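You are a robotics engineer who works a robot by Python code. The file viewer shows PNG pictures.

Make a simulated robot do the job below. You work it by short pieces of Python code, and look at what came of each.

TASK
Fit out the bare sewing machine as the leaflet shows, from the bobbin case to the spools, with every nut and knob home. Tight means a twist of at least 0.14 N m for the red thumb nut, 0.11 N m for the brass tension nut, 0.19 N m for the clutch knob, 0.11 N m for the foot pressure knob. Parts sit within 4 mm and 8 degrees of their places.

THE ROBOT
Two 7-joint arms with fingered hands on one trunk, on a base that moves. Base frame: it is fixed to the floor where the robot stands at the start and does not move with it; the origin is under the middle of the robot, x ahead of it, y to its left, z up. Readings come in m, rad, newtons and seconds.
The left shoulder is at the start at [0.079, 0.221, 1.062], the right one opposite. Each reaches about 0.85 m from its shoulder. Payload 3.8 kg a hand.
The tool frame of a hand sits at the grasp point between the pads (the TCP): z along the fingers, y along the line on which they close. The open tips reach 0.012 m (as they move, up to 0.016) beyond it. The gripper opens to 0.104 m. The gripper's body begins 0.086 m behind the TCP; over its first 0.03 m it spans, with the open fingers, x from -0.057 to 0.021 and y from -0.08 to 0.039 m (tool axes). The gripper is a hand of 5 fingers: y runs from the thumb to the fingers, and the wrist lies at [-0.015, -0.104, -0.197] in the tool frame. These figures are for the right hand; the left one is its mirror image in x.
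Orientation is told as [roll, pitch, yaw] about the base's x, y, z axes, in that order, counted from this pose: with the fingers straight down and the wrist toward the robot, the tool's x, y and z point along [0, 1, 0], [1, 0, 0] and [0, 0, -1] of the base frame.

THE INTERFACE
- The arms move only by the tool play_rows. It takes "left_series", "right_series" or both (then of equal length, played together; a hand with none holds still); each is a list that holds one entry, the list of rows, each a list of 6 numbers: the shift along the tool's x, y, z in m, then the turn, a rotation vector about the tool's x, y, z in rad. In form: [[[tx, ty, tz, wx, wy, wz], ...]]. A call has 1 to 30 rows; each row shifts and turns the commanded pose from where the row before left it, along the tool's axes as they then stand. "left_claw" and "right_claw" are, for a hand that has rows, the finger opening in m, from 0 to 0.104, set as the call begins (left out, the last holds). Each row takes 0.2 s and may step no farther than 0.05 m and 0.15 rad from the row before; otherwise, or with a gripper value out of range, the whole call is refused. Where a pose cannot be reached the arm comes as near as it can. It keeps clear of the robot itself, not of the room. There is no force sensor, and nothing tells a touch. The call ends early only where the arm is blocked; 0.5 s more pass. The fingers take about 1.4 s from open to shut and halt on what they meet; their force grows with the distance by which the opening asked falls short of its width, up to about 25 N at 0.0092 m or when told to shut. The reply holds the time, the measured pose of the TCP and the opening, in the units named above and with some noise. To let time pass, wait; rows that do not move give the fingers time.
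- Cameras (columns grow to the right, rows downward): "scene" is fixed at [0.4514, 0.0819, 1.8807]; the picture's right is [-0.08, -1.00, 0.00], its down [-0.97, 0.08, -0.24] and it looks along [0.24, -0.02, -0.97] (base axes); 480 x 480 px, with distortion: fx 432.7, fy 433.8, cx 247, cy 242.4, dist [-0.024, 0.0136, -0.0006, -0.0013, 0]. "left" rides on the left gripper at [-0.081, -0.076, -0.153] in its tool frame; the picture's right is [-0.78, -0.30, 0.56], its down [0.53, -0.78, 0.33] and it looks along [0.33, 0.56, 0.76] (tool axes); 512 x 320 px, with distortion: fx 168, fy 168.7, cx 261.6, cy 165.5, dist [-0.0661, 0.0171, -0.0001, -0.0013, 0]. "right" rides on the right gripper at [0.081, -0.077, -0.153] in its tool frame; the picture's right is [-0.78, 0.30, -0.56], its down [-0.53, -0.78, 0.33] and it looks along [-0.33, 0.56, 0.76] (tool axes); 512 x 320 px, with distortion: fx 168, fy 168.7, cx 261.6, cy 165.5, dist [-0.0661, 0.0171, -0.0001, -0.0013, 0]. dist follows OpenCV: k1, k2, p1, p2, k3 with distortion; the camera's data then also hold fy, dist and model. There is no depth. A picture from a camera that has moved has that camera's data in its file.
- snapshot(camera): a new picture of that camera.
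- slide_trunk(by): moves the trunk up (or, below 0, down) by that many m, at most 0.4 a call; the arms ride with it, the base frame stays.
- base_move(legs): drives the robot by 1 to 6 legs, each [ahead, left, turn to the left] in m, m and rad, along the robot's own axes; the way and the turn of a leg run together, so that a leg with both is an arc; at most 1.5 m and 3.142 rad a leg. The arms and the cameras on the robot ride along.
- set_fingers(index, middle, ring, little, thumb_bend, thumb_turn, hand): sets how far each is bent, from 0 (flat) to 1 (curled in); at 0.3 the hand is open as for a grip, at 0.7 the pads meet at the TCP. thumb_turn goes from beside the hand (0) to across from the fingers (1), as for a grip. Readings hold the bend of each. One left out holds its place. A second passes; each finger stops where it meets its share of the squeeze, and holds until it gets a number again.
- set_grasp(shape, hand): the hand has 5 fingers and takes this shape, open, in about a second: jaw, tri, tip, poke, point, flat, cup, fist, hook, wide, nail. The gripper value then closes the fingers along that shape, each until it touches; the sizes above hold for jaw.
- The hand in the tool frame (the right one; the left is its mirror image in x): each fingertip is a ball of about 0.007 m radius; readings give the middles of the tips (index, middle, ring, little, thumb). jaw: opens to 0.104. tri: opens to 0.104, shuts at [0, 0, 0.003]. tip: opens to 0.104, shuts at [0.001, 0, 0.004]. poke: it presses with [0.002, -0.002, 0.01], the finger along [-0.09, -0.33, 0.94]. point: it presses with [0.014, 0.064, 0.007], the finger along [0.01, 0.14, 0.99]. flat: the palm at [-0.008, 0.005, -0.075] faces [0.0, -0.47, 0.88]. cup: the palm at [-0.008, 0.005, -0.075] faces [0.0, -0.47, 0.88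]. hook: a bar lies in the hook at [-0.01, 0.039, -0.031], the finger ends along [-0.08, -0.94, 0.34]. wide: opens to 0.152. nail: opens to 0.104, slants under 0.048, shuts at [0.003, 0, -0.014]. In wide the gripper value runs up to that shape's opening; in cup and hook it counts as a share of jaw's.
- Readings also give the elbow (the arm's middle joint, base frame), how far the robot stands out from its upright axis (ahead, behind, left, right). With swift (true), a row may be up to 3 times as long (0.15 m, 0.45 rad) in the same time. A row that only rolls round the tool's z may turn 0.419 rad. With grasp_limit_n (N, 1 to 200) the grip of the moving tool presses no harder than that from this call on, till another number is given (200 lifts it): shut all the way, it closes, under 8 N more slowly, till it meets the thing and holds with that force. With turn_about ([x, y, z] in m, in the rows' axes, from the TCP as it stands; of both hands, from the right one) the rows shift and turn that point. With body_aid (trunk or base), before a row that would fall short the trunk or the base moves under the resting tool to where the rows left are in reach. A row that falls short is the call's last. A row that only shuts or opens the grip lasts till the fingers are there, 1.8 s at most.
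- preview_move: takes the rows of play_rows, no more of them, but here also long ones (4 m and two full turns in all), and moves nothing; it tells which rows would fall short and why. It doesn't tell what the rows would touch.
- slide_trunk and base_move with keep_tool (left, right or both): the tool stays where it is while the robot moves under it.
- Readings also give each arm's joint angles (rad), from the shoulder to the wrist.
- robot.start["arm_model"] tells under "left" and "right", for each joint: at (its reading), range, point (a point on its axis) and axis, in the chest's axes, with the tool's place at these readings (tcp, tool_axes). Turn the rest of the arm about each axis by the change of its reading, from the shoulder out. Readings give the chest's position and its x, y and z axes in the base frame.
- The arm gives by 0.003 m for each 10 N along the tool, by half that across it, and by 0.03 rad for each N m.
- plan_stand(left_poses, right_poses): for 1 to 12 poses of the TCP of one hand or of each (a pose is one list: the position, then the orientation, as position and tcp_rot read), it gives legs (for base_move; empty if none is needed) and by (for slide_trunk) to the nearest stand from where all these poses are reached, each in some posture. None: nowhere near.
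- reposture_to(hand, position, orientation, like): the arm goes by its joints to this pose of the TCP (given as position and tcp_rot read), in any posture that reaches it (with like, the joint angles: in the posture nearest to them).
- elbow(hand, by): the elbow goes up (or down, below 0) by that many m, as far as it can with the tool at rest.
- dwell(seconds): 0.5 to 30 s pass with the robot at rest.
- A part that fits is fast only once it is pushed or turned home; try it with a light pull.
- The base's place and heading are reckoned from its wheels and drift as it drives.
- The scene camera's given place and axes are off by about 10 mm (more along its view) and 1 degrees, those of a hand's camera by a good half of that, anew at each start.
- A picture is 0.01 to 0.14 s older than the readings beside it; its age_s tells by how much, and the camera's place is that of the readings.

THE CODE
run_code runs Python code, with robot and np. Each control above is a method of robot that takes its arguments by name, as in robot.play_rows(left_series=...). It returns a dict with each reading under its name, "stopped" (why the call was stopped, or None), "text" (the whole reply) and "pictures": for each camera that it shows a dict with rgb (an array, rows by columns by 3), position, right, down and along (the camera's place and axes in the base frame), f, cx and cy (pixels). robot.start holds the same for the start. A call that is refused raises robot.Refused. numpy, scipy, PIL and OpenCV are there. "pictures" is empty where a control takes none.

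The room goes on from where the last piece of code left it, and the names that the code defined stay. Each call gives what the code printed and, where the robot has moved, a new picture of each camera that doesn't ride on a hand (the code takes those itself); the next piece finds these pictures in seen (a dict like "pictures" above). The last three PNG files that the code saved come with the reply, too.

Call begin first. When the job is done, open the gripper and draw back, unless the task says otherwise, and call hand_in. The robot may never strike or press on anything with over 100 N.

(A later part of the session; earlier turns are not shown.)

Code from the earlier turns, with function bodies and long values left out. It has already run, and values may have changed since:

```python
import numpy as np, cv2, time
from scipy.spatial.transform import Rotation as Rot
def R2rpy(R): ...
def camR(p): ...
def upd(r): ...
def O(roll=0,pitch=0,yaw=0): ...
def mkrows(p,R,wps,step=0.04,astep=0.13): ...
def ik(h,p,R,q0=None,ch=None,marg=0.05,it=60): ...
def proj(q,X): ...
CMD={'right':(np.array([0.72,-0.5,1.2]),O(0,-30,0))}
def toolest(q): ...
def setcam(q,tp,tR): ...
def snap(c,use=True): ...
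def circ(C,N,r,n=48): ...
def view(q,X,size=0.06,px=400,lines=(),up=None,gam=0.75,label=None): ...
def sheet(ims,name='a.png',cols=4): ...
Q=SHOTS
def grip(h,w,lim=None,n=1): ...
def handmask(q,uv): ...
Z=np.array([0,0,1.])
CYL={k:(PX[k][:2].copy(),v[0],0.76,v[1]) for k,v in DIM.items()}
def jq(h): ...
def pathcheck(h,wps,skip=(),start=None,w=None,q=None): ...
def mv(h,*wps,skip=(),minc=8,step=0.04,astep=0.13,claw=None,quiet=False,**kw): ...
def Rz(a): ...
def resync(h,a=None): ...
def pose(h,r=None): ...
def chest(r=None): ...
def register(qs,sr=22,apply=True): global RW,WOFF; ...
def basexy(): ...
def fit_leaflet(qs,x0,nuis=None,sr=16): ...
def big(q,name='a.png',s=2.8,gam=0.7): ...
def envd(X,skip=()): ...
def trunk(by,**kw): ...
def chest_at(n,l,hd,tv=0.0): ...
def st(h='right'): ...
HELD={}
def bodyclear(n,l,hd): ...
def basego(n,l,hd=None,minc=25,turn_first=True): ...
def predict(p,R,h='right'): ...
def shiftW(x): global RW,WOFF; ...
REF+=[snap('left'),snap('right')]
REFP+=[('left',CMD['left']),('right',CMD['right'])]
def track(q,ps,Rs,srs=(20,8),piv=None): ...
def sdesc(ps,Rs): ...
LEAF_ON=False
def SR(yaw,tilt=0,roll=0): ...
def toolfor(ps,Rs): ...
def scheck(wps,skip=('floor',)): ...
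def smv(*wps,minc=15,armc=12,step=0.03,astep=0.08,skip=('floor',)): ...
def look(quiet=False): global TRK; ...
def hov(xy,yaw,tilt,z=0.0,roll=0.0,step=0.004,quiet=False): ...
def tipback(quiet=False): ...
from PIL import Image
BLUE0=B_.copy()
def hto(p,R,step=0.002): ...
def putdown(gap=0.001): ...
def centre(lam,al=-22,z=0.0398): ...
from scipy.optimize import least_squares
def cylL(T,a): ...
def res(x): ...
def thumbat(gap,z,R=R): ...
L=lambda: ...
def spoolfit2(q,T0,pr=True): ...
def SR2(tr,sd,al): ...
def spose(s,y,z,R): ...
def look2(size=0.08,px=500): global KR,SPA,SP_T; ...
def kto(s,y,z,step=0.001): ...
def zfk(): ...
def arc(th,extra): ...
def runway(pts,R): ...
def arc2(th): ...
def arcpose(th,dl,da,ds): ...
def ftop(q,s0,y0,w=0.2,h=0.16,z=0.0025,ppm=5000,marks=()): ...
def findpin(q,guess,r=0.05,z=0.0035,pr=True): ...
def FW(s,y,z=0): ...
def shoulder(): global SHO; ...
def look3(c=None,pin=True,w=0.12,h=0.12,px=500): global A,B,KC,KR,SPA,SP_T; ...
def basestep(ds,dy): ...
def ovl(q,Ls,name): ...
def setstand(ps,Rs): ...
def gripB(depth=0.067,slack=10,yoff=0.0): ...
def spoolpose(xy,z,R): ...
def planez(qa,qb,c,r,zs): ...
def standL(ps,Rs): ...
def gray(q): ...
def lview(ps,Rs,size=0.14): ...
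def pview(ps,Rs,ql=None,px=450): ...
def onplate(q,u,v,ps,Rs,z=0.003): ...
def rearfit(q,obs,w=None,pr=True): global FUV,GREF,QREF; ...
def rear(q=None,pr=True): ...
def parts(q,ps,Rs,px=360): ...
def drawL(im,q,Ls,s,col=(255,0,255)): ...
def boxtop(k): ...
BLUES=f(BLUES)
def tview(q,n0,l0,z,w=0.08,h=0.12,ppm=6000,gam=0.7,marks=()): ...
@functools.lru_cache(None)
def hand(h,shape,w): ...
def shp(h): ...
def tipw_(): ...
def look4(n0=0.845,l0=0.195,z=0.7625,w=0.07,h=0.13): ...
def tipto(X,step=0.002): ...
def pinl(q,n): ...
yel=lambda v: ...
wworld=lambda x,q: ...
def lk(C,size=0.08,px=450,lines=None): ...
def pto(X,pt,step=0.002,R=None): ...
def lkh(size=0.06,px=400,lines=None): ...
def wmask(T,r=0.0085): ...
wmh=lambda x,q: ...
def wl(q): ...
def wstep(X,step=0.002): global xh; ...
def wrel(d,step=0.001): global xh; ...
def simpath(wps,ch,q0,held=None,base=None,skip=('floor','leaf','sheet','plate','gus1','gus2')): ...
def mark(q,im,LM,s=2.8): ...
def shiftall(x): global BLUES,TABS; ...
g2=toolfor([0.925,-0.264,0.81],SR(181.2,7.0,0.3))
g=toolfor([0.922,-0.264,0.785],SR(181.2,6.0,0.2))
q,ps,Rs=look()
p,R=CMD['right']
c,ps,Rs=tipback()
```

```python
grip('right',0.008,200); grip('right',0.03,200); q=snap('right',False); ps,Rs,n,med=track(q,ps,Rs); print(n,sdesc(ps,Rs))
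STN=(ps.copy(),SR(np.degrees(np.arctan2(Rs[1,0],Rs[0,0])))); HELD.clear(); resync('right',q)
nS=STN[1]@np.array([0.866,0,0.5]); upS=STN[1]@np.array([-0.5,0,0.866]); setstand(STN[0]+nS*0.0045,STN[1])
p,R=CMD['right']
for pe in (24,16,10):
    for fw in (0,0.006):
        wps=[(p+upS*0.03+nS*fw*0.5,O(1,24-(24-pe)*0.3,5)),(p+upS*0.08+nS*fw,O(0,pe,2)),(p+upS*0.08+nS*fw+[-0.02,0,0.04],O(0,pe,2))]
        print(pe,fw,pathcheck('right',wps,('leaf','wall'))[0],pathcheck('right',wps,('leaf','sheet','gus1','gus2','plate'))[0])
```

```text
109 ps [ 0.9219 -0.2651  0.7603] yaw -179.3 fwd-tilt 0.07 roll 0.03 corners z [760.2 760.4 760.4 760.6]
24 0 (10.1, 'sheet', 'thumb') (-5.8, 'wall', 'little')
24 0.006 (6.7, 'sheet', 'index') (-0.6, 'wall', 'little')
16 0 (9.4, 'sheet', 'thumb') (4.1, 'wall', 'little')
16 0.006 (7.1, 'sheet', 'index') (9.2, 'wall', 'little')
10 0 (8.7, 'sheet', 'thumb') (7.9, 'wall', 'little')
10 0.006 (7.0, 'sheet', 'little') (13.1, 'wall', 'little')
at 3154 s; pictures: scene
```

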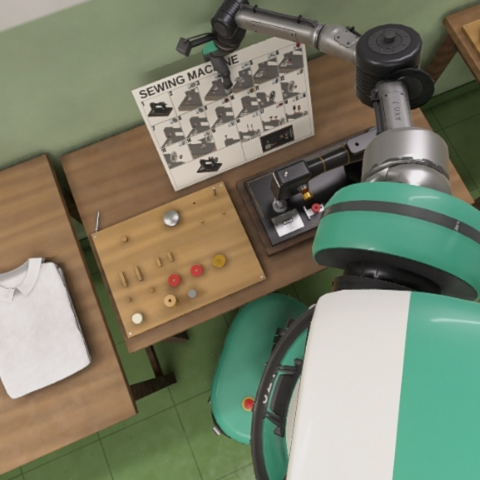

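```python
wps=[(p+upS*0.03+nS*0.002+[0,0.015,0],O(1,19,5)),(p+upS*0.08+nS*0.005+[0,0.06,0],O(0,8,4)),(p+upS*0.08+nS*0.005+[-0.02,0.10,0.035],O(0,5,4)),(np.array([0.90,-0.08,1.12]),O(0,-15,15))]
simpath(wps,chest(),jq('right'))
mv('right',*wps[:2],skip=('leaf',),minc=5,step=0.01); q=snap('right',False); ps,Rs,n,med=track(q,*STN); print(n,sdesc(ps,Rs))
mv('right',*wps[2:],skip=('leaf',),minc=5,step=0.02); q=snap('right',False); ps,Rs,n,med=track(q,*STN); print(n,sdesc(ps,Rs)); st('right'); big(q,'a.png')
```

```text
[ 1.049 -0.248  0.995] [ 1. 19.  5.] e 0.0000 dq 0.09 [ 0.44  1.34 -0.69  1.25  1.26 -1.01  0.66] elb [ 0.75 -0.44  1.31] (25, 'wall') (1000000000.0,)
[ 1.072 -0.203  1.04 ] [0. 8. 4.] e 0.0000 dq 0.07 [ 0.51  1.34 -0.69  1.4   1.01 -1.03  0.88] elb [ 0.75 -0.44  1.32] (18, 'wall') (1000000000.0,)
[ 1.052 -0.163  1.075] [-0.  5.  4.] e 0.0000 dq 0.06 [ 0.56  1.35 -0.68  1.56  0.91 -1.13  1.02] elb [ 0.76 -0.43  1.32] (26, 'wall') (1000000000.0,)
[ 0.9  -0.08  1.12] [ -0. -15.  15.] e 0.0000 dq 0.11 [ 0.43  1.47 -0.73  2.29  0.38 -1.31  1.58] elb [ 0.75 -0.46  1.35] (59, 'wall') (1000000000.0,)
mv right (8.0, 'sheet', 'index') (835.6, 'arm', 'arm')
124 ps [ 0.921  -0.265   0.7603] yaw -179.3 fwd-tilt 0.05 roll -0.07 corners z [760.5 760.  760.7 760.2]
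mv right (17.8, 'wall', 'little') (657.9, 'cam', 'arm')
102 ps [ 0.9205 -0.2661  0.76  ] yaw -179.3 fwd-tilt -0.07 roll 0.07 corners z [759.7 760.2 759.5 760. ]
[ 0.901 -0.083  1.121] [  0.3 -14.7  15. ] [ 0.4   1.49 -0.7   2.29  0.39 -1.3   1.58] elb [ 0.74 -0.46  1.35] [(170, 'sheet', 'ring'), (172, 'gus2', 'ring')] 1.3795
at 3160 s; pictures: scene, a.png
```

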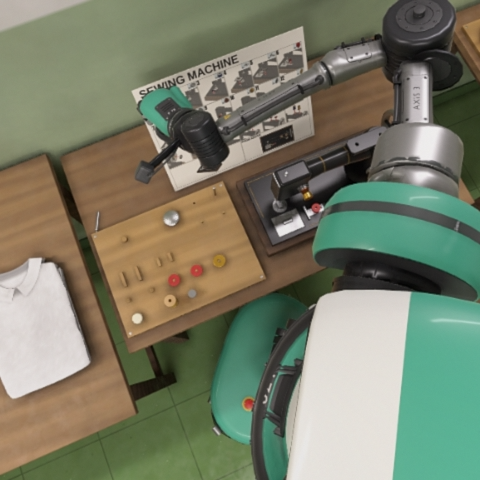

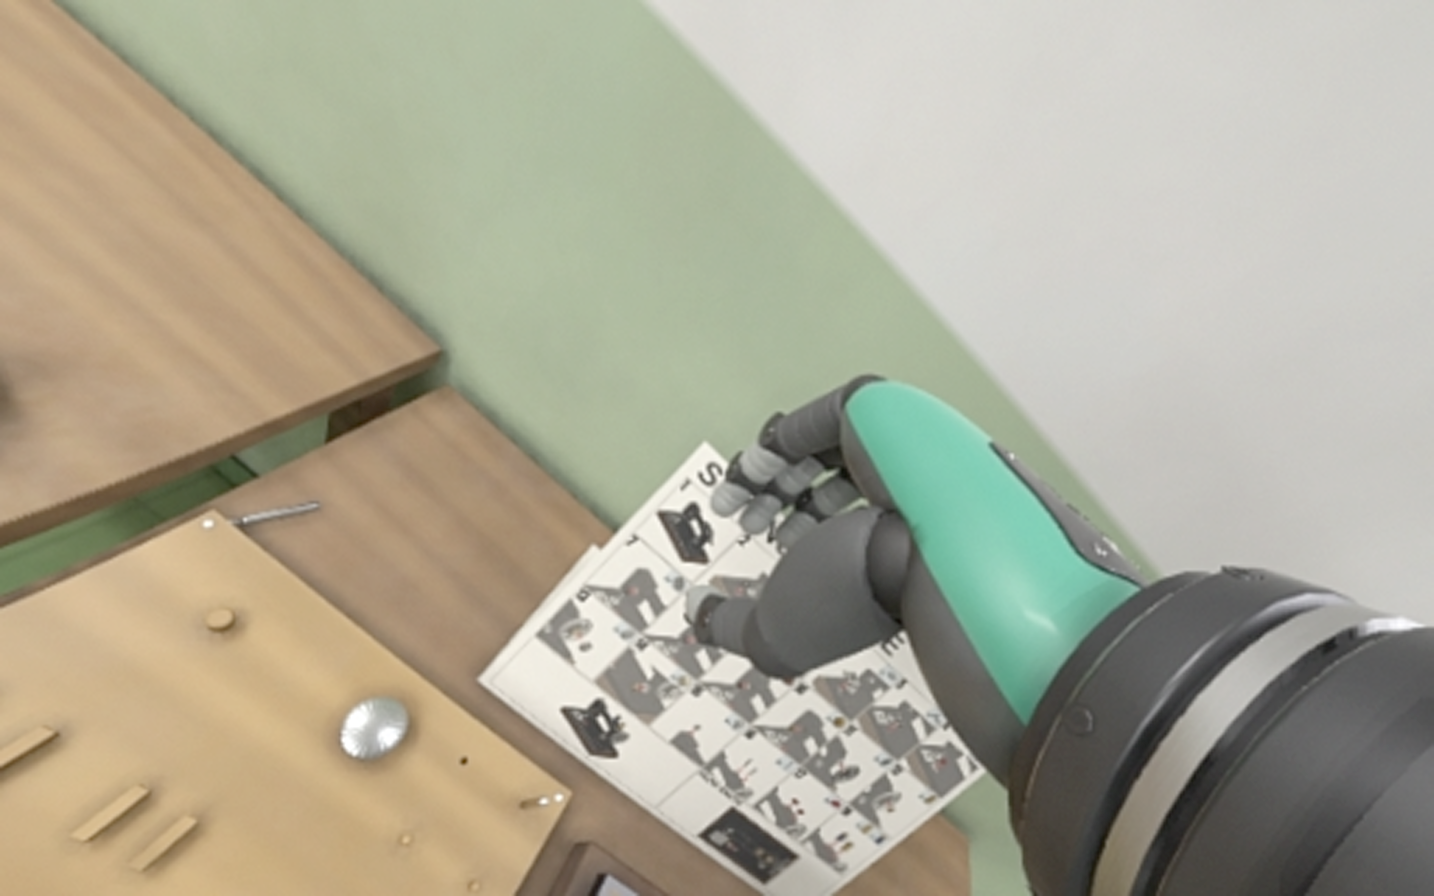

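```python
setstand(STN[0]+nS*0.0045,STN[1])
basego(0.262,-0.20,2,turn_first=False)
basego(0.266,-0.228,0)
st('right'); st('left'); print(REFP)
print(LEAF_ON,[q['id'] for q in REF] if isinstance(REF,list) else REF)
```

```text
base clr (109, 'wheelM:right')
None [ 0.26  -0.197  0.833]
None [ 0.26  -0.198  0.047]
base clr (110, 'wheelM:right')
None [ 0.257 -0.196 -0.005]
None [ 0.266 -0.229 -0.007]
[ 0.697 -0.608  1.12 ] [  0.5 -14.7 -33.3] [ 0.4   1.48 -0.7   2.29  0.39 -1.3   1.58] elb [ 0.31 -0.74  1.35] [(108, 'wheelM', 'index'), (135, 'top', 'thumb')] 1.3797
[0.784 0.324 1.33 ] [  0.1 -30.   -4.7] [ 0.42  0.94  0.48  1.52  1.18 -1.24 -0.39] elb [0.37 0.23 1.24] [(335, 'wall', 'mid'), (381, 'side', 'arm')] 1.3797
[('left', (array([ 0.7939, -0.024 ,  1.1012]), array([[ 0.4134,  0.6442,  0.6436],
       [ 0.9106, -0.2935, -0.2911],
       [ 0.0014,  0.7063, -0.7079]]))), ('right', (array([ 0.7964, -0.4635,  1.1202]), array([[-0.2696,  0.6798,  0.6821],
       [ 0.963 ,  0.191 ,  0.1902],
       [-0.001 ,  0.7081, -0.7061]]))), ('left', (array([ 0.76, -0.02,  1.  ]), array([[ 0.4226,  0.8517,  0.31  ],
       [ 0.9063, -0.3971, -0.1445],
       [ 0.    ,  0.342 , -0.9397]]))), ('right', (array([ 0.76, -0.44,  1.1 ]), array([[-0.4226,  0.8754,  0.2346],
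       [ 0.9063,  0.4082,  0.1094],
       [ 0.    ,  0.2588, -0.9659]])))]
False [838, 839, 840, 841]
at 3167 s; pictures: scene
```

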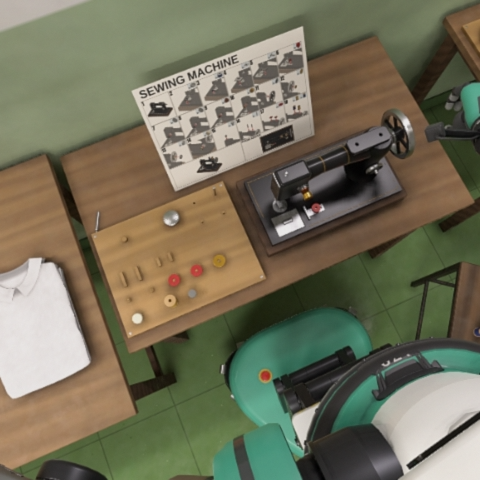

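```python
up=np.array([0,0,0.08])
mv('right',(REFP[1][1][0]+up,REFP[1][1][1]),skip=()); mv('left',(REFP[0][1][0]+up,REFP[0][1][1]),skip=())
st('right'); st('left')
trunk(-0.22,keep_tool='both'); st('right'); st('left')
trunk(-0.08); st('right'); st('left')
```

```text
OFF [-0.0003  0.0055 -0.0003] [-0.0042 -0.0024 -0.0004]
time_s: 3168.9
left_position: [0.6807, 0.5173, 1.329]
left_tcp_rot: [-0.002, -0.524, 0.179]
left_grip_width: 0.0203
left_shape: nail
left_bend: [0.72, 0.93, 0.95, 0.96, 0.5, 1.0]
left_fingertips: [[-0.0032, 0.0165, -0.0125], [0.0084, -0.0038, -0.047], [0.0259, -0.0073, -0.0551], [0.0364, -0.0086, -0
mv right (113.0, 'wheelM', 'thumb') (605.3, 'cam', 'arm')
OFF [-0.0013  0.0045 -0.0013] [-0.0025  0.0048 -0.0004]
time_s: 3171.4
left_position: [0.7782, 0.1847, 1.1799]
left_tcp_rot: [-0.004, -0.781, -0.164]
left_grip_width: 0.0203
left_shape: nail
left_bend: [0.72, 0.93, 0.95, 0.96, 0.5, 1.0]
left_fingertips: [[-0.0032, 0.0165, -0.0125], [0.0084, -0.0038, -0.047], [0.0259, -0.0073, -0.0551], [0.0364, -0.0086, 
mv left (284.0, 'side', 'arm') (347.6, 'cam', 'cam')
[ 0.795 -0.461  1.2  ] [ -0.3 -45.1  15.8] [ 0.4   1.31 -0.68  2.15 -0.2  -0.46  1.47] elb [ 0.33 -0.73  1.3 ] [(194, 'top', 'thumb'), (209, 'wheelM', 'thumb')] 1.3807
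[ 0.793 -0.019  1.18 ] [ -0.2 -44.7 -24.3] [-0.    0.34  0.13  2.09  0.92 -0.75 -0.46] elb [0.31 0.09 1.11] [(285, 'side', 'arm'), (298, 'sheet', 'mid')] 1.3807
trunk (np.float64(0.0124), np.float64(1.1594), np.float64(7.63)) [-0.23, 0.226] stands [0.565, 0.373, 0.432, 0.58]
[ 0.795 -0.46   1.202] [ -0.4 -45.2  15.8] [ 1.07  1.44 -0.52  2.29  0.9  -0.75  0.83] elb [ 0.37 -0.74  1.14] [(195, 'top', 'thumb'), (211, 'wheelM', 'thumb')] 1.1594
[ 0.792 -0.019  1.181] [ -0.3 -45.  -24.3] [ 0.67  0.49  0.17  2.27  0.87 -1.33  0.04] elb [0.47 0.13 0.95] [(108, 'side', 'arm'), (138, 'shirt', 'arm')] 1.1594
trunk (np.float64(0.0429), np.float64(1.0713), np.float64(13.98)) [-0.15, 0.306] stands [0.563, 0.373, 0.509, 0.582]
[ 0.794 -0.46   1.123] [ -0.6 -45.2  15.9] [ 0.93  1.61 -0.23  2.37  0.97 -0.7   0.91] elb [ 0.36 -0.74  1.08] [(114, 'top', 'thumb'), (132, 'arm', 'thumb')] 1.0713
[ 0.793 -0.019  1.103] [ -0.1 -44.9 -24.3] [ 0.71  0.78  0.18  2.36  1.   -1.2   0.25] elb [0.47 0.2  0.89] [(29, 'side', 'arm'), (73, 'shirt', 'arm')] 1.0713
at 3177 s; pictures: scene
```

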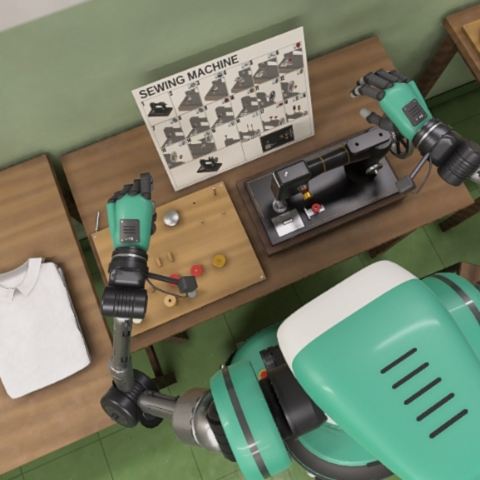

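```python
upd(robot.elbow(hand='left',by=0.07)); upd(robot.elbow(hand='right',by=-0.04)); st('left'); st('right')
for h in CMD: CMD[h]=pose(h)
NEW=[]
for h,g in REFP:
    mv(h,g,quiet=True,step=0.02); NEW.append(snap(h,False)); st(h)
sheet([cv2.resize(q['rgb'],None,fx=1.5,fy=1.5) for pair in zip(REF,NEW) for q in pair],'a.png',2)
print([ (q['nm'],q.get('dx')) for q in REF])
```

```text
[ 0.793 -0.019  1.1  ] [ -0.1 -44.9 -24.2] [ 0.58  1.16  0.17  2.36  1.09 -0.89  0.45] elb [0.41 0.26 0.97] [(101, 'side', 'arm'), (137, 'shirt', 'arm')] 1.0731
[ 0.795 -0.46   1.121] [ -0.5 -45.1  15.9] [ 0.93  1.61 -0.24  2.37  0.96 -0.7   0.92] elb [ 0.36 -0.74  1.09] [(114, 'top', 'thumb'), (132, 'arm', 'thumb')] 1.0731
[ 0.794 -0.025  1.101] [  0.4 -45.1 -24.7] [ 0.62  1.16  0.13  2.37  1.07 -0.89  0.47] elb [0.42 0.26 0.97] [(104, 'side', 'arm'), (136, 'shirt', 'arm')] 1.0731
[ 0.796 -0.464  1.121] [ -0.5 -45.1  15.9] [ 0.93  1.62 -0.23  2.36  0.99 -0.68  0.9 ] elb [ 0.36 -0.74  1.08] [(114, 'top', 'thumb'), (131, 'pillar', 'thumb')] 1.0694
[ 0.761 -0.019  0.999] [  0.  -20.3 -25.3] [ 0.66  1.31 -0.02  2.36  1.27 -1.11  0.44] elb [0.41 0.27 1.  ] [(136, 'side', 'arm'), (163, 'shirt', 'arm')] 1.0694
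[ 0.76 -0.44  1.1 ] [  0.5 -15.   25.1] [ 1.42  1.1  -0.44  2.12  1.42 -1.51  0.43] elb [ 0.49 -0.71  1.03] [(96, 'top', 'thumb'), (112, 'arm', 'thumb')] 1.0736
[(134, array([ 0.0002, -0.0001,  0.0003, -0.0007, -0.0011, -0.0001])), (132, array([-0.0001,  0.    , -0.0002, -0.0011, -0.0013,  0.0007])), (134, array([-0.0001, -0.    , -0.0003, -0.0001,  0.0007,  0.0001])), (128, array([-0.0001,  0.0001,  0.0002,  0.0005, -0.0005,  0.0007]))]
at 3184 s; pictures: scene, a.png
```

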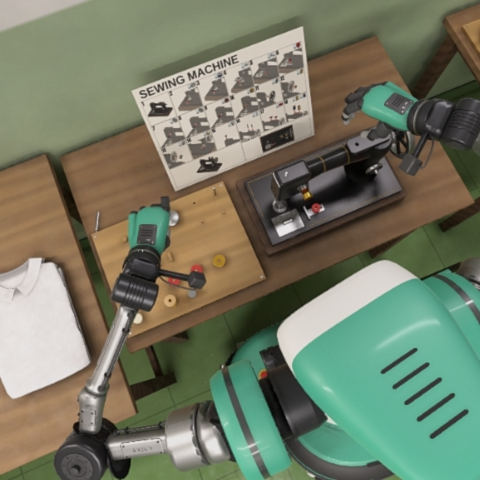

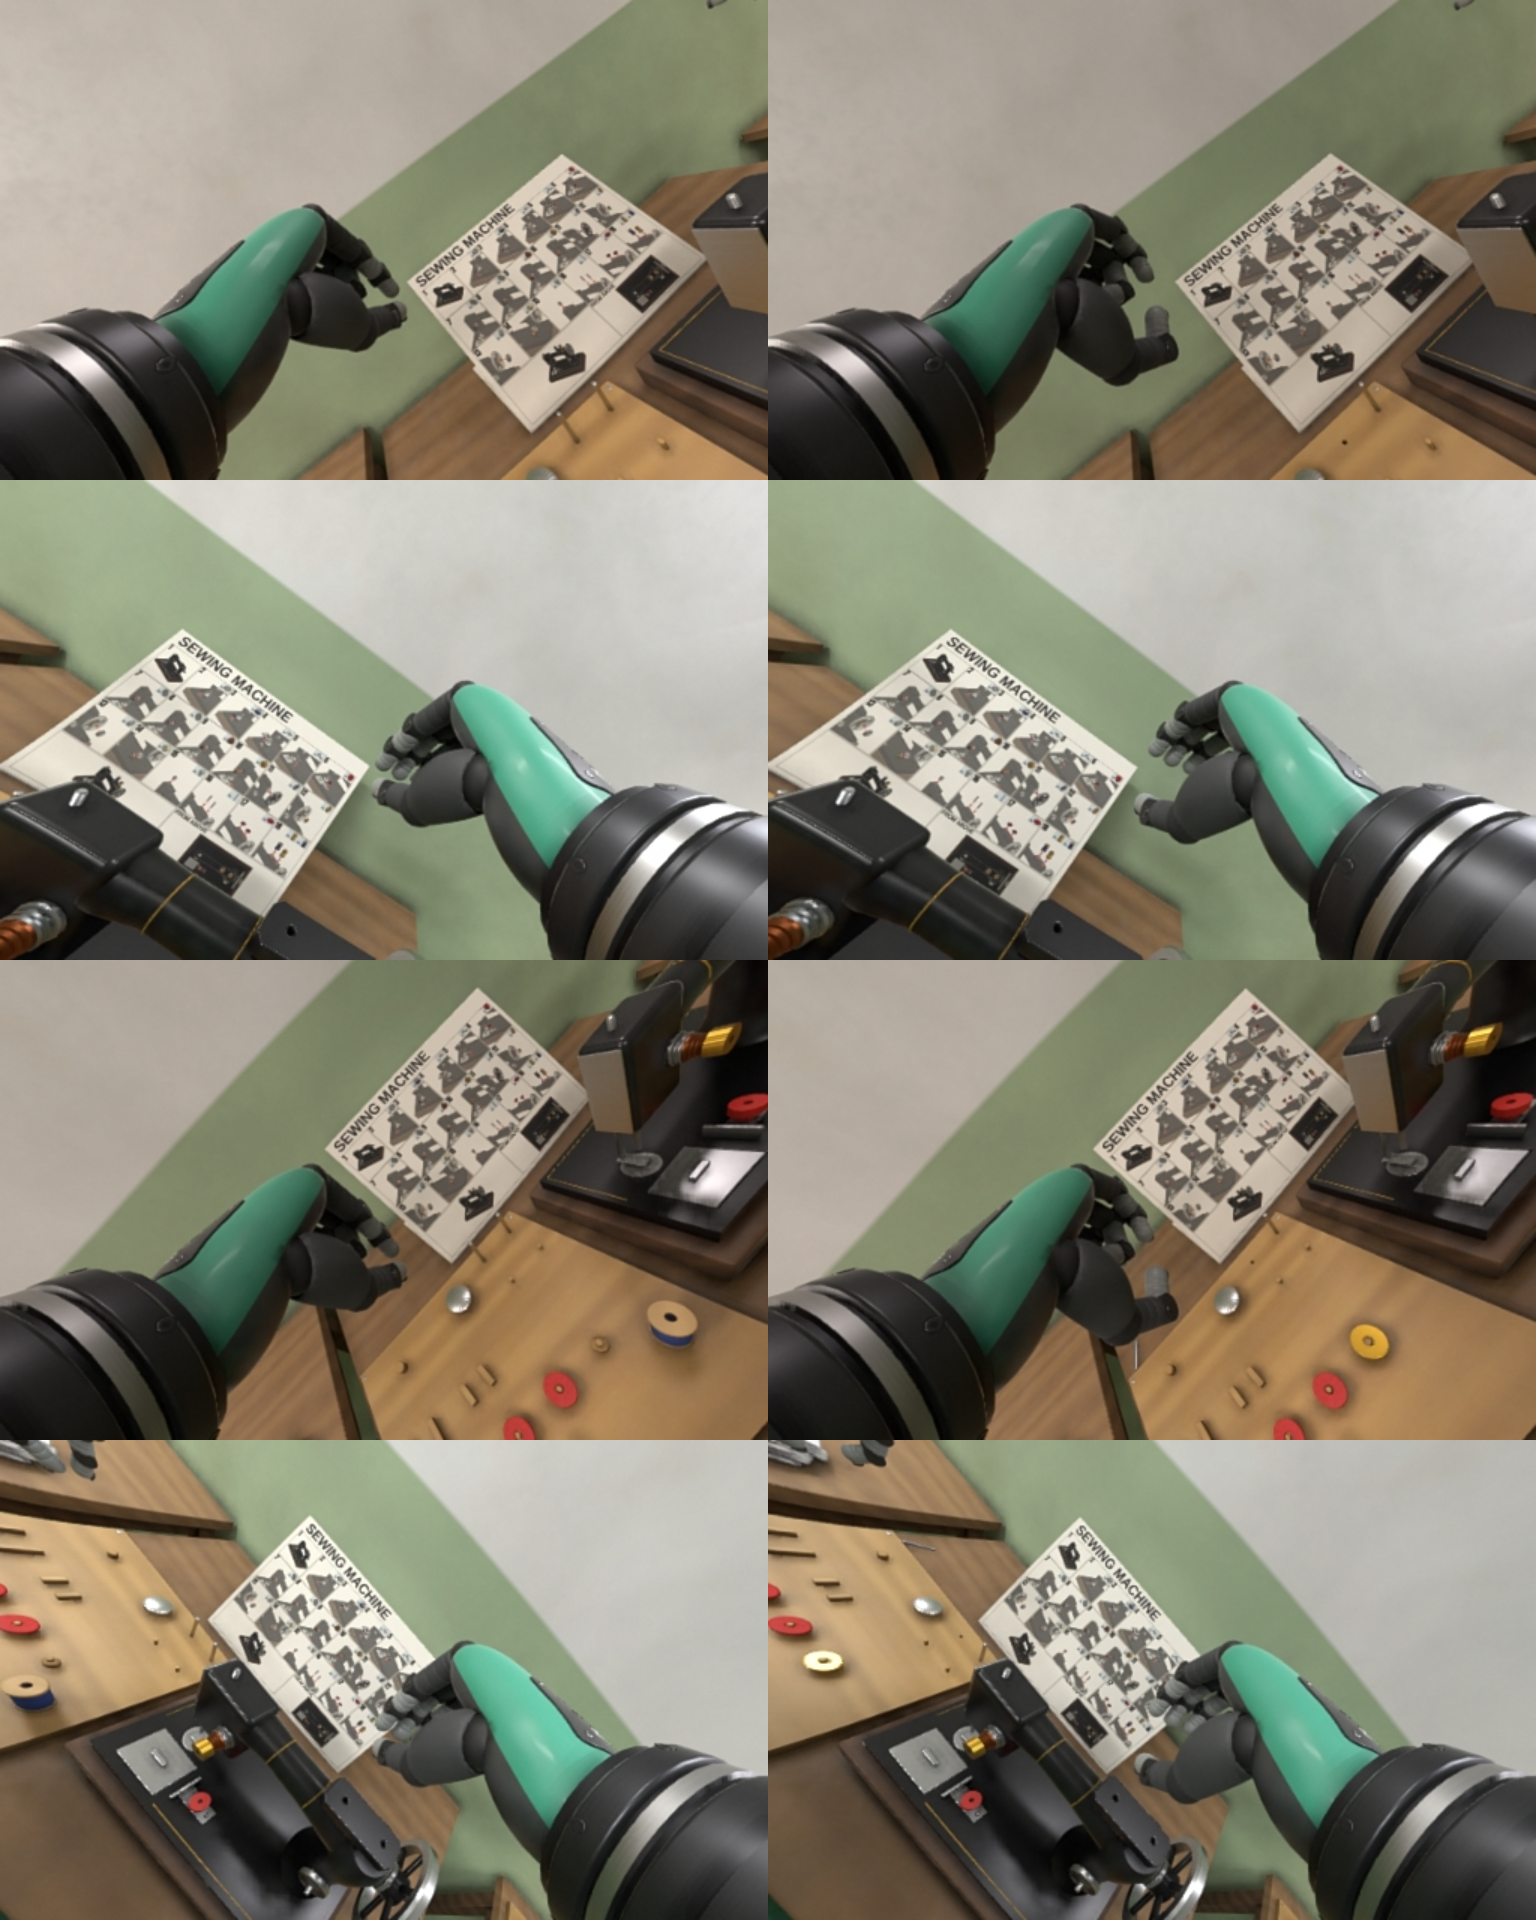

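```python
def raycast(q,uv,skip):
    K=np.array([[q['f'],0,q['cx']],[0,q['fy'],q['cy']],[0,0,1]]); xy=cv2.undistortPoints(np.array(uv,np.float64).reshape(-1,1,2),K,np.array(q['dist'],float)).reshape(-1,2)
    D=np.c_[xy,np.ones(len(xy))]@camR(q).T; D/=np.linalg.norm(D,axis=1)[:,None]; t=np.full(len(D),0.05)
    for _ in range(60):
        E=envd(q['position']+D*t[:,None],skip); ks=list(E); A=np.array([E[k] for k in ks]); d=A.min(0); t=t+d
    return q['position']+D*t[:,None],[ks[i] for i in A.argmin(0)],d
def refmatch(REF,NEW):
    global LEAF_ON
    out=[]; LEAF_ON=True
    for a,b in zip(REF,NEW):
        g0=cv2.cvtColor(a['rgb'],cv2.COLOR_RGB2GRAY); g1=cv2.cvtColor(b['rgb'],cv2.COLOR_RGB2GRAY); g1=np.clip(g1*(g0.mean()/g1.mean()),0,255).astype(np.uint8)
        P=cv2.goodFeaturesToTrack(g0,700,0.003,5).reshape(-1,2); P=P[(P[:,0]>8)&(P[:,0]<504)&(P[:,1]>8)&(P[:,1]<312)]
        X,ks,d=raycast(a,P,('sheet','plate','gus1','gus2','washer')); ok=handmask(a,P)&(np.abs(d)<0.002)&np.array([k not in('leaf','wall','floor','table','side','shirt','tableR','washerpeg') for k in ks])
        P,X=P[ok],X[ok]; G=proj(b,X).astype(np.float32)
        p1,s1,er=cv2.calcOpticalFlowPyrLK(g0,g1,P.reshape(-1,1,2).astype(np.float32),G.reshape(-1,1,2).copy(),winSize=(13,13),maxLevel=1,flags=cv2.OPTFLOW_USE_INITIAL_FLOW); p1=p1.reshape(-1,2)
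        cc=np.array([cv2.matchTemplate(cv2.getRectSubPix(g0,(13,13),tuple(map(float,u))),cv2.getRectSubPix(g1,(13,13),tuple(map(float,v))),cv2.TM_CCOEFF_NORMED)[0,0] for u,v in zip(P,p1)])
        ok=(s1.ravel()>0)&(cc>0.93); out.append((X[ok],p1[ok]))
    return out
M=refmatch(REF,NEW); print([len(m[0]) for m in M])
c0=np.array([0.75,-0.25,0]); T=[toolest(q) for q in NEW]
def camx(i,x):
    Rd=Rz(x[2]); n=x[3+6*i:9+6*i]; return setcam(NEW[i],c0+Rd@(T[i][0]-c0)+np.r_[x[:2],0]+n[:3],Rot.from_rotvec(n[3:]).as_matrix()@Rd@T[i][1])
F=lambda x:np.r_[np.concatenate([((proj(camx(i,x),X)-uv)/0.15).ravel() for i,(X,uv) in enumerate(M)]),x[3:]/np.tile([.0006]*3+[.0015]*3,4)]
s=least_squares(F,np.zeros(27),loss='soft_l1',x_scale=0.001); s=least_squares(F,s.x,loss='cauchy',x_scale=0.001); xr=s.x
print((xr[:3]*1e3).round(2),(xr[3:]*1e3).round(1).reshape(4,6),'med px',0.15*np.median(np.abs(s.fun)))
```

```text
[38, 63, 142, 174]
[-1.31 -0.81 -7.3 ] [[-0.2  0.  -0.2  1.4  0.5 -0.2]
 [ 0.8 -0.1  0.2  1.8 -0.2  1.9]
 [-0.  -0.2 -0.1 -0.6 -0.3 -0.5]
 [-0.1  0.4  0.1 -0.7  1.9 -0.7]] med px 0.10861789103211095
at 3184 s; pictures: none, as the robot has not moved
```

```python
nu=[]
for i in range(4):
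    c=camx(i,xr); nu.append(np.r_[c['vp']-T[i][0],Rot.from_matrix(c['vR']@T[i][1].T).as_rotvec()])
for q in NEW: q.pop('m',None)
xl=fit_leaflet(NEW,[0,0,0],nu)
shiftW(xr[:3]); LEAF_ON=True; setstand(None,None)
x=register([snap('left',False),snap('right',False)],sr=8,apply=False)
for h in CMD: print(h,resync(h),Q[-1]['nm'],Q[-1].get('dx'))
print(basexy())
# stand vs start in the scene camera
a=robot.start['pictures']['scene']['rgb']; b=snap('scene')['rgb']
Image.fromarray(np.hstack([cv2.resize(a[10:210,110:330],None,fx=3,fy=3),cv2.resize(b[10:210,110:330],None,fx=3,fy=3)])).save('a.png')
```

```text
leaflet [  1.54  -2.1  -31.46] [134, 130, 134, 125] med px 0.03 [-0.   0.2 -0.1 -0.7 -0.2  0.   0.   0.1 -0.1 -0.6 -0.3  0.1  0.1 -0.  -0.   0.4  0.1 -0.2 -0.1 -0.2 -0.1  0.7 -0.4  0.1]
reg [-0.04 -0.03 -0.32] n [134, 125] med px 0.03 nuis [ 0.1 -0.1  0.1 -0.6 -0.2  0.3 -0.1  0.1 -0.3  0.4  0.7  0.1]
right (array([ 0.1, -0.1, -0.2]), array([-0.0068, -0.0041, -0.0026])) 125 [-0.0002  0.     -0.0003  0.0004  0.0007 -0.0002]
left (array([ 0.6,  0.2, -0.2]), array([0.0011, 0.0055, 0.0051])) 134 [ 0.0001 -0.0001  0.0001 -0.0006 -0.0001  0.0001]
(np.float64(0.2632335918840304), np.float64(-0.22897775020090488), np.float64(-0.011077806898534935))
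at 3184 s; pictures: a.png
```

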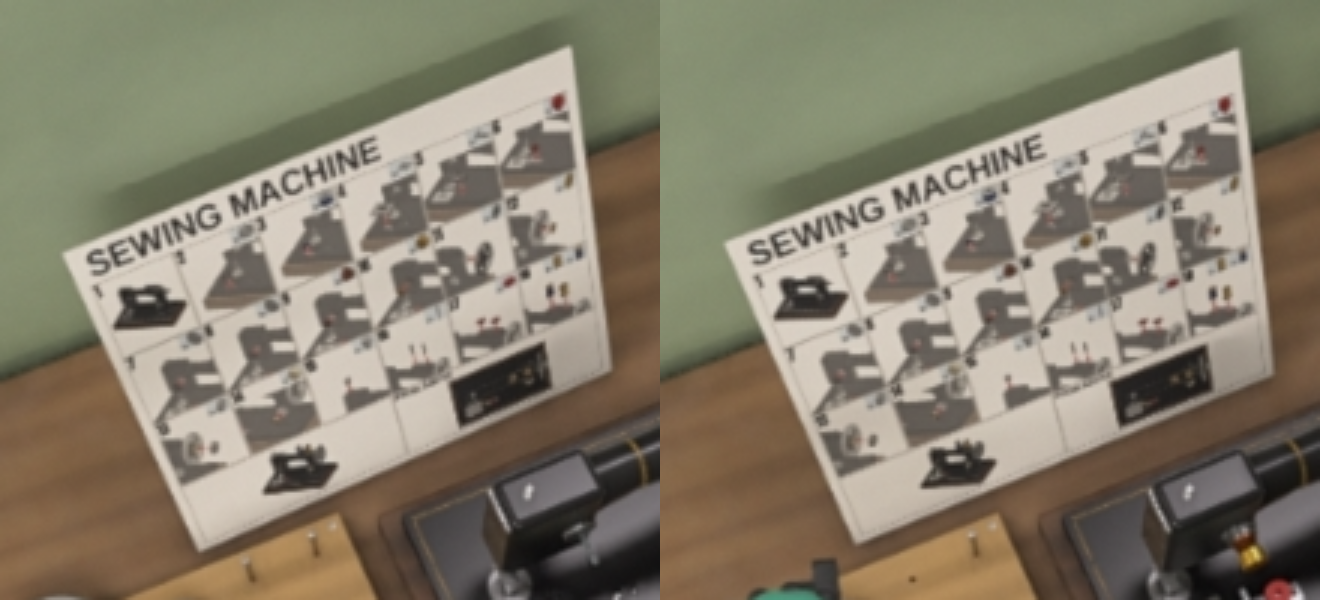

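```python
print(BLUES,CYL['blueS'],BLUE0)
TOSTOOL=[(np.array([0.68,-0.62,1.12]),O(0,-15,-10)),(np.array([0.48,-0.76,1.0]),O(0,-15,-40)),(np.array([0.33,-0.78,0.75]),O(0,-5,-60)),(np.array([0.202,-0.76,0.60]),O(0,0,-60)),(np.array([0.202,-0.76,0.52]),O(0,0,-60))]
simpath(TOSTOOL,chest(),jq('right'),skip=('floor',))
print(robot.preview_move(right_series=[mkrows(*CMD['right'],TOSTOOL,0.06,0.2)])['text'][:400])
```

```text
[ 0.2026 -0.7603  0.506 ] (array([ 0.2026, -0.7603]), 0.0145, 0.466, 0.506) [ 0.6555 -0.1437  0.8147]
[ 0.68 -0.62  1.12] [  0. -15. -10.] e 0.0001 dq 0.14 [ 1.35  1.98 -0.42  2.22  1.67 -1.24  0.62] elb [ 0.26 -0.72  1.14] (97, 'top') (1000000000.0,)
[ 0.48 -0.76  1.  ] [  0. -15. -40.] e 0.0147 dq 0.32 [ 2.92  2.52 -1.44  2.46  1.12 -1.91  0.22] elb [ 0.24 -0.64  0.87] (116, 'wheelM') (1000000000.0,)
[ 0.33 -0.78  0.75] [  0.  -5. -60.] e 0.1645 dq 2.36 [ 0.7   2.52 -2.06  2.41 -0.78 -0.64  2.95] elb [ 0.23 -0.64  1.26] (149, 'table') (1000000000.0,)
[ 0.202 -0.76   0.6  ] [  0.   0. -60.] e 0.0532 dq 0.09 [ 0.99  2.15 -2.52  2.08 -0.83 -0.72  2.95] elb [ 0.22 -0.7   1.15] (106, 'blueS') (1000000000.0,)
[ 0.202 -0.76   0.52 ] [  0.   0. -60.] e 0.0859 dq 0.12 [ 0.92  1.75 -2.52  1.97 -0.55 -0.91  2.95] elb [ 0.3  -0.74  1.08] (46, 'blueS') (1000000000.0,)
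right hand would fall short: row 9, 10, 11, 12, 13, 14, 15, 16, 17, 18, 19, 20 (row 9: joint 2, 4 at its end (1 is at the shoulder); short by 0.054 m and 0.105 rad; another posture of the arm reaches the last pose; with body_aid the robot looks for a place from which the rows are in reach)
right fingertips at the last pose, as now bent (base frame): [[0.424, -0.697, 0.517], [0.412, -0.709, 0.517],
at 3184 s; pictures: scene
```

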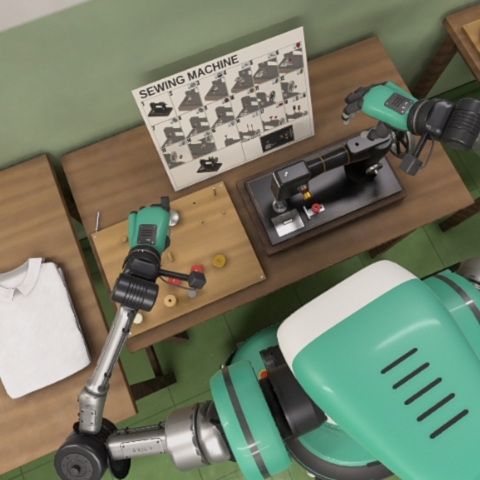

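```python
TOSTOOL=[(np.array([0.82,-0.60,1.11]),O(0,-15,-5)),(np.array([0.72,-0.82,1.04]),O(0,-15,-35)),(np.array([0.46,-0.93,0.92]),O(0,-10,-65)),(np.array([0.28,-0.88,0.72]),O(0,-5,-75)),(np.array([0.202,-0.76,0.58]),O(0,0,-75)),(np.array([0.202,-0.76,0.51]),O(0,0,-75))]
simpath(TOSTOOL,chest(),jq('right'),skip=('floor',))
print(robot.preview_move(right_series=[mkrows(*CMD['right'],TOSTOOL,0.06,0.2)])['text'][:400])
```

```text
[ 0.82 -0.6   1.11] [ -0. -15.  -5.] e 0.0000 dq 0.04 [ 1.46  1.2  -0.48  1.87  1.13 -1.56  0.5 ] elb [ 0.46 -0.72  1.05] (90, 'wheelM') (1000000000.0,)
[ 0.72 -0.82  1.04] [  0. -15. -35.] e 0.0000 dq 0.09 [ 1.22  2.   -0.75  1.9   1.31 -1.02  0.75] elb [ 0.26 -0.72  1.14] (87, 'wheelM') (1000000000.0,)
[ 0.46 -0.93  0.92] [  0. -10. -65.] e 0.0022 dq 0.52 [ 2.37  2.52 -1.57  2.07  0.87 -1.37  0.54] elb [ 0.15 -0.64  0.95] (99, 'tableR') (1000000000.0,)
[ 0.28 -0.88  0.72] [  0.  -5. -75.] e 0.0636 dq 1.64 [ 0.92  2.44 -2.14  2.06 -0.57 -0.44  2.95] elb [ 0.2  -0.66  1.22] (102, 'tableR') (1000000000.0,)
[ 0.202 -0.76   0.58 ] [  0.   0. -75.] e 0.0539 dq 0.07 [ 1.03  2.08 -2.52  2.08 -0.52 -0.77  2.95] elb [ 0.23 -0.71  1.14] (90, 'blueS') (1000000000.0,)
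[ 0.202 -0.76   0.51 ] [  0.   0. -75.] e 0.0880 dq 0.08 [ 1.02  1.8  -2.52  1.97 -0.3  -0.83  2.95] elb [ 0.29 -0.74  1.08] (44, 'blueS') (1000000000.0,)
every row is in reach
right fingertips at the last pose, as now bent (base frame): [[0.421, -0.702, 0.506], [0.406, -0.71, 0.506], [0.391, -0.719, 0.51], [0.379, -0.728, 0.523], [0.393, -0.666, 0.507]]
at 3184 s; pictures: scene
```

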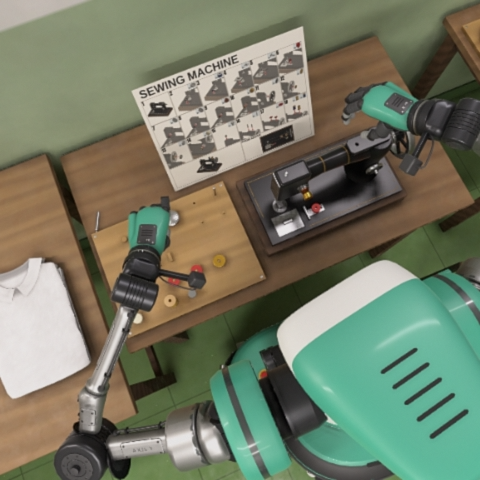

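```python
x,y,t=basexy()
for tv in (0.25,0.29):
    ch=chest_at(x,y,np.degrees(t),tv)
    TOSTOOL=[(np.array([0.80,-0.66,1.06]),O(0,-15,0)),(np.array([0.72,-0.78,0.90]),O(0,-15,-20)),(np.array([0.48,-0.82,0.80]),O(0,-10,-40)),(np.array([0.30,-0.80,0.66]),O(0,-5,-55)),(np.array([0.202,-0.76,0.58]),O(0,0,-60)),(np.array([0.202,-0.76,0.50]),O(0,0,-60))]
    q0,e=ik('right',np.array([0.80,-0.5,1.10]),O(0,-15,10),[0.9,0.9,-0.5,2.0,0.9,-1.2,0.8],ch); print(tv,q0.round(2),e)
    simpath(TOSTOOL,ch,q0,skip=('floor',))
```

```text
0.25 [ 0.95  1.13 -0.44  2.06  1.05 -1.29  0.5 ] 5.257243686292949e-07
[ 0.8  -0.66  1.06] [  0. -15.   0.] e 0.0000 dq 0.06 [ 0.57  1.59 -0.33  1.89  1.31 -0.83  0.41] elb [ 0.33 -0.74  1.18] (55, 'wheelM') (1000000000.0,)
[ 0.72 -0.78  0.9 ] [  0. -15. -20.] e 0.0000 dq 0.12 [ 0.68  1.84 -1.06  1.9   0.56 -0.39  1.34] elb [ 0.29 -0.74  1.23] (72, 'wheelM') (1000000000.0,)
[ 0.48 -0.82  0.8 ] [  0. -10. -40.] e 0.0000 dq 0.10 [ 1.17  2.19 -2.02  2.11 -0.29 -0.45  2.12] elb [ 0.17 -0.7   1.24] (56, 'table') (1000000000.0,)
[ 0.3  -0.8   0.66] [ -0.  -5. -55.] e 0.0208 dq 0.26 [ 1.    1.81 -2.52  1.9  -0.68 -0.87  2.95] elb [ 0.25 -0.74  1.19] (83, 'table') (1000000000.0,)
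[ 0.202 -0.76   0.58 ] [  0.   0. -60.] e 0.0903 dq 0.04 [ 0.82  1.54 -2.52  1.86 -0.39 -0.94  2.95] elb [ 0.3  -0.74  1.14] (107, 'blueS') (1000000000.0,)
[ 0.202 -0.76   0.5  ] [  0.   0. -60.] e 0.1083 dq 2.43 [-0.9   0.46  0.1   1.16 -1.57 -0.31  2.95] elb [ 0.1  -0.58  1.01] (-13, 'blueS') (1000000000.0,)
0.29 [ 0.82  1.14 -0.48  2.06  0.99 -1.18  0.51] 1.118985303008303e-06
[ 0.8  -0.66  1.06] [  0. -15.   0.] e 0.0000 dq 0.05 [ 0.51  1.54 -0.38  1.86  1.21 -0.77  0.43] elb [ 0.33 -0.74  1.21] (55, 'wheelM') (1000000000.0,)
[ 0.72 -0.78  0.9 ] [  0. -15. -20.] e 0.0000 dq 0.10 [ 0.52  1.74 -1.01  1.81  0.37 -0.38  1.5 ] elb [ 0.3  -0.74  1.24] (72, 'wheelM') (1000000000.0,)
[ 0.48 -0.82  0.8 ] [  0. -10. -40.] e 0.0000 dq 0.13 [ 0.79  1.97 -1.87  2.01 -0.53 -0.59  2.55] elb [ 0.23 -0.73  1.28] (56, 'table') (1000000000.0,)
[ 0.3  -0.8   0.66] [ -0.  -5. -55.] e 0.0377 dq 0.23 [ 0.94  1.63 -2.52  1.82 -0.54 -0.92  2.95] elb [ 0.28 -0.74  1.2 ] (83, 'table') (1000000000.0,)
[ 0.202 -0.76   0.58 ] [  0.   0. -60.] e 0.1049 dq 0.04 [ 0.78  1.37 -2.52  1.75 -0.26 -0.94  2.95] elb [ 0.32 -0.73  1.14] (114, 'blueS') (1000000000.0,)
[ 0.202 -0.76   0.5  ] [  0.   0. -60.] e 0.0561 dq 2.32 [-0.79  0.58 -0.22  0.96 -1.33 -0.44  2.95] elb [ 0.12 -0.6   1.03] (5, 'blueS') (1000000000.0,)
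at 3184 s; pictures: none, as the robot has not moved
```

```python
B=(-0.10,-0.24,0); ch=chest_at(*B,0.15); d=np.array([B[0]-x,B[1]-y,0])
TOSTOOL=[(np.array([0.44,-0.56,0.95]),O(0,-15,0)),(np.array([0.36,-0.68,0.75]),O(0,-8,-15)),(np.array([0.202,-0.76,0.59]),O(0,0,-20)),(np.array([0.202,-0.76,0.50]),O(0,0,-20))]
simpath(TOSTOOL,ch,jq('right'),skip=('floor',))
print([bodyclear(x+d[0]*s,y+d[1]*s,0) for s in np.linspace(0,1,6)])
```

```text
[ 0.44 -0.56  0.95] [  0. -15.   0.] e 0.0000 dq 0.06 [ 0.9   1.54 -0.48  2.22  1.05 -1.03  0.8 ] elb [ 0.02 -0.75  1.06] (214, 'table') (1000000000.0,)
[ 0.36 -0.68  0.75] [  0.  -8. -15.] e 0.0000 dq 0.07 [ 0.74  1.83 -1.06  2.17  0.46 -0.57  1.45] elb [-0.03 -0.75  1.11] (162, 'table') (1000000000.0,)
[ 0.202 -0.76   0.59 ] [  0.   0. -20.] e 0.0000 dq 0.09 [ 0.92  1.78 -1.8   1.91 -0.49 -0.38  2.31] elb [-0.04 -0.75  1.08] (73, 'blueS') (1000000000.0,)
[ 0.202 -0.76   0.5  ] [  0.   0. -20.] e 0.0000 dq 0.07 [ 0.9   1.48 -1.94  1.61 -0.76 -0.47  2.66] elb [ 0.01 -0.75  1.01] (-13, 'blueS') (1000000000.0,)
[(92, 'top:right'), (108, 'top:right'), (110, 'stool'), (95, 'stool'), (106, 'stool'), (139, 'stool')]
at 3184 s; pictures: none, as the robot has not moved
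```

```python
upd(robot.set_grasp(shape='tri',hand='right')); grip('right',0.048,200)
basego(-0.10,-0.235,0); st('right')
mv('right',TOSTOOL[0],quiet=True); st('right')
upd(robot.elbow(hand='right',by=-0.12)); st('right')
simpath(TOSTOOL[1:],chest(),jq('right'),skip=('floor',))
```

```text
base clr (90, 'top:right')
None [ 0.268 -0.226 -0.005]
None [-0.102 -0.234 -0.006]
[ 0.392 -0.447  1.1  ] [  0.4 -15.1  24.8] [ 1.42  1.1  -0.44  2.13  1.42 -1.51  0.43] elb [ 0.12 -0.71  1.03] [(328, 'wheelM', 'little'), (330, 'pillar', 'little')] 1.0729
[ 0.441 -0.561  0.949] [ -0.2 -15.1   0.1] [ 0.88  1.51 -0.46  2.19  1.04 -1.04  0.77] elb [ 0.01 -0.75  1.05] [(213, 'table', 'index'), (226, 'wheelM', 'mid')] 1.0732
[ 0.441 -0.561  0.95 ] [  0.1 -15.   -0. ] [ 0.55  1.04  0.05  2.19  0.86 -1.38  0.5 ] elb [ 0.05 -0.71  0.93] [(213, 'table', 'index'), (226, 'wheelM', 'mid')] 1.0737
[ 0.36 -0.68  0.75] [  0.  -8. -15.] e 0.0000 dq 0.10 [-0.21  0.73  0.46  2.14  0.6  -1.09  0.37] elb [-0.09 -0.66  0.87] (162, 'table') (1000000000.0,)
[ 0.202 -0.76   0.59 ] [  0.   0. -20.] e 0.0000 dq 0.05 [-0.61  0.53  0.59  1.88  0.78 -0.68  0.04] elb [-0.19 -0.62  0.89] (73, 'blueS') (1000000000.0,)
[ 0.202 -0.76   0.5  ] [  0.   0. -20.] e 0.0000 dq 0.07 [-0.45  0.53  0.4   1.58  0.77 -0.48 -0.06] elb [-0.16 -0.61  0.86] (-13, 'blueS') (1000000000.0,)
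at 3194 s; pictures: scene
```

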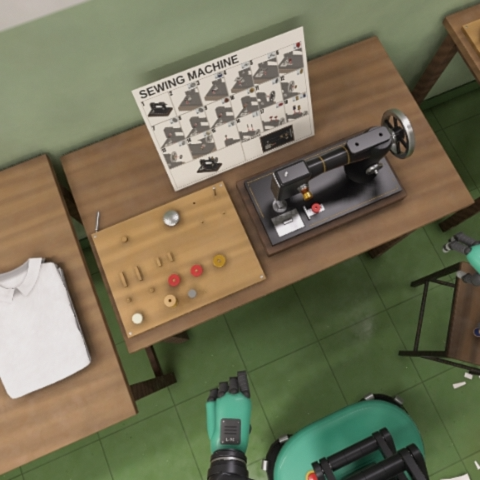

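```python
mv('right',*TOSTOOL[1:2],quiet=True); st('right')
SQ=[]
for p in ([0.26,-0.80,0.60],[0.17,-0.79,0.58],[0.20,-0.76,0.57]):
    mv('right',(p,O(0,0,-20)),quiet=True,step=0.03); grip('right',0.048); SQ.append(snap('right',False))
st('right')
big(SQ[-1],'a.png')
sheet([view(q,BLUES,0.08,400,[circ(BLUES,Z,0.0143)]) for q in SQ],'b.png',3)
```

```text
[ 0.361 -0.68   0.75 ] [ -0.3  -8.  -15.1] [-0.2   0.72  0.46  2.14  0.58 -1.1   0.36] elb [-0.09 -0.66  0.86] [(166, 'table', 'index'), (191, 'apron', 'index')] 1.0733
[ 0.201 -0.76   0.571] [  0.1   0.1 -19.7] [-0.55  0.49  0.57  1.82  0.79 -0.67 -0.05] elb [-0.19 -0.61  0.87] [(52, 'blueS', 'mid'), (91, 'stool', 'mid')] 1.0733
at 3202 s; pictures: scene, a.png, b.png
```

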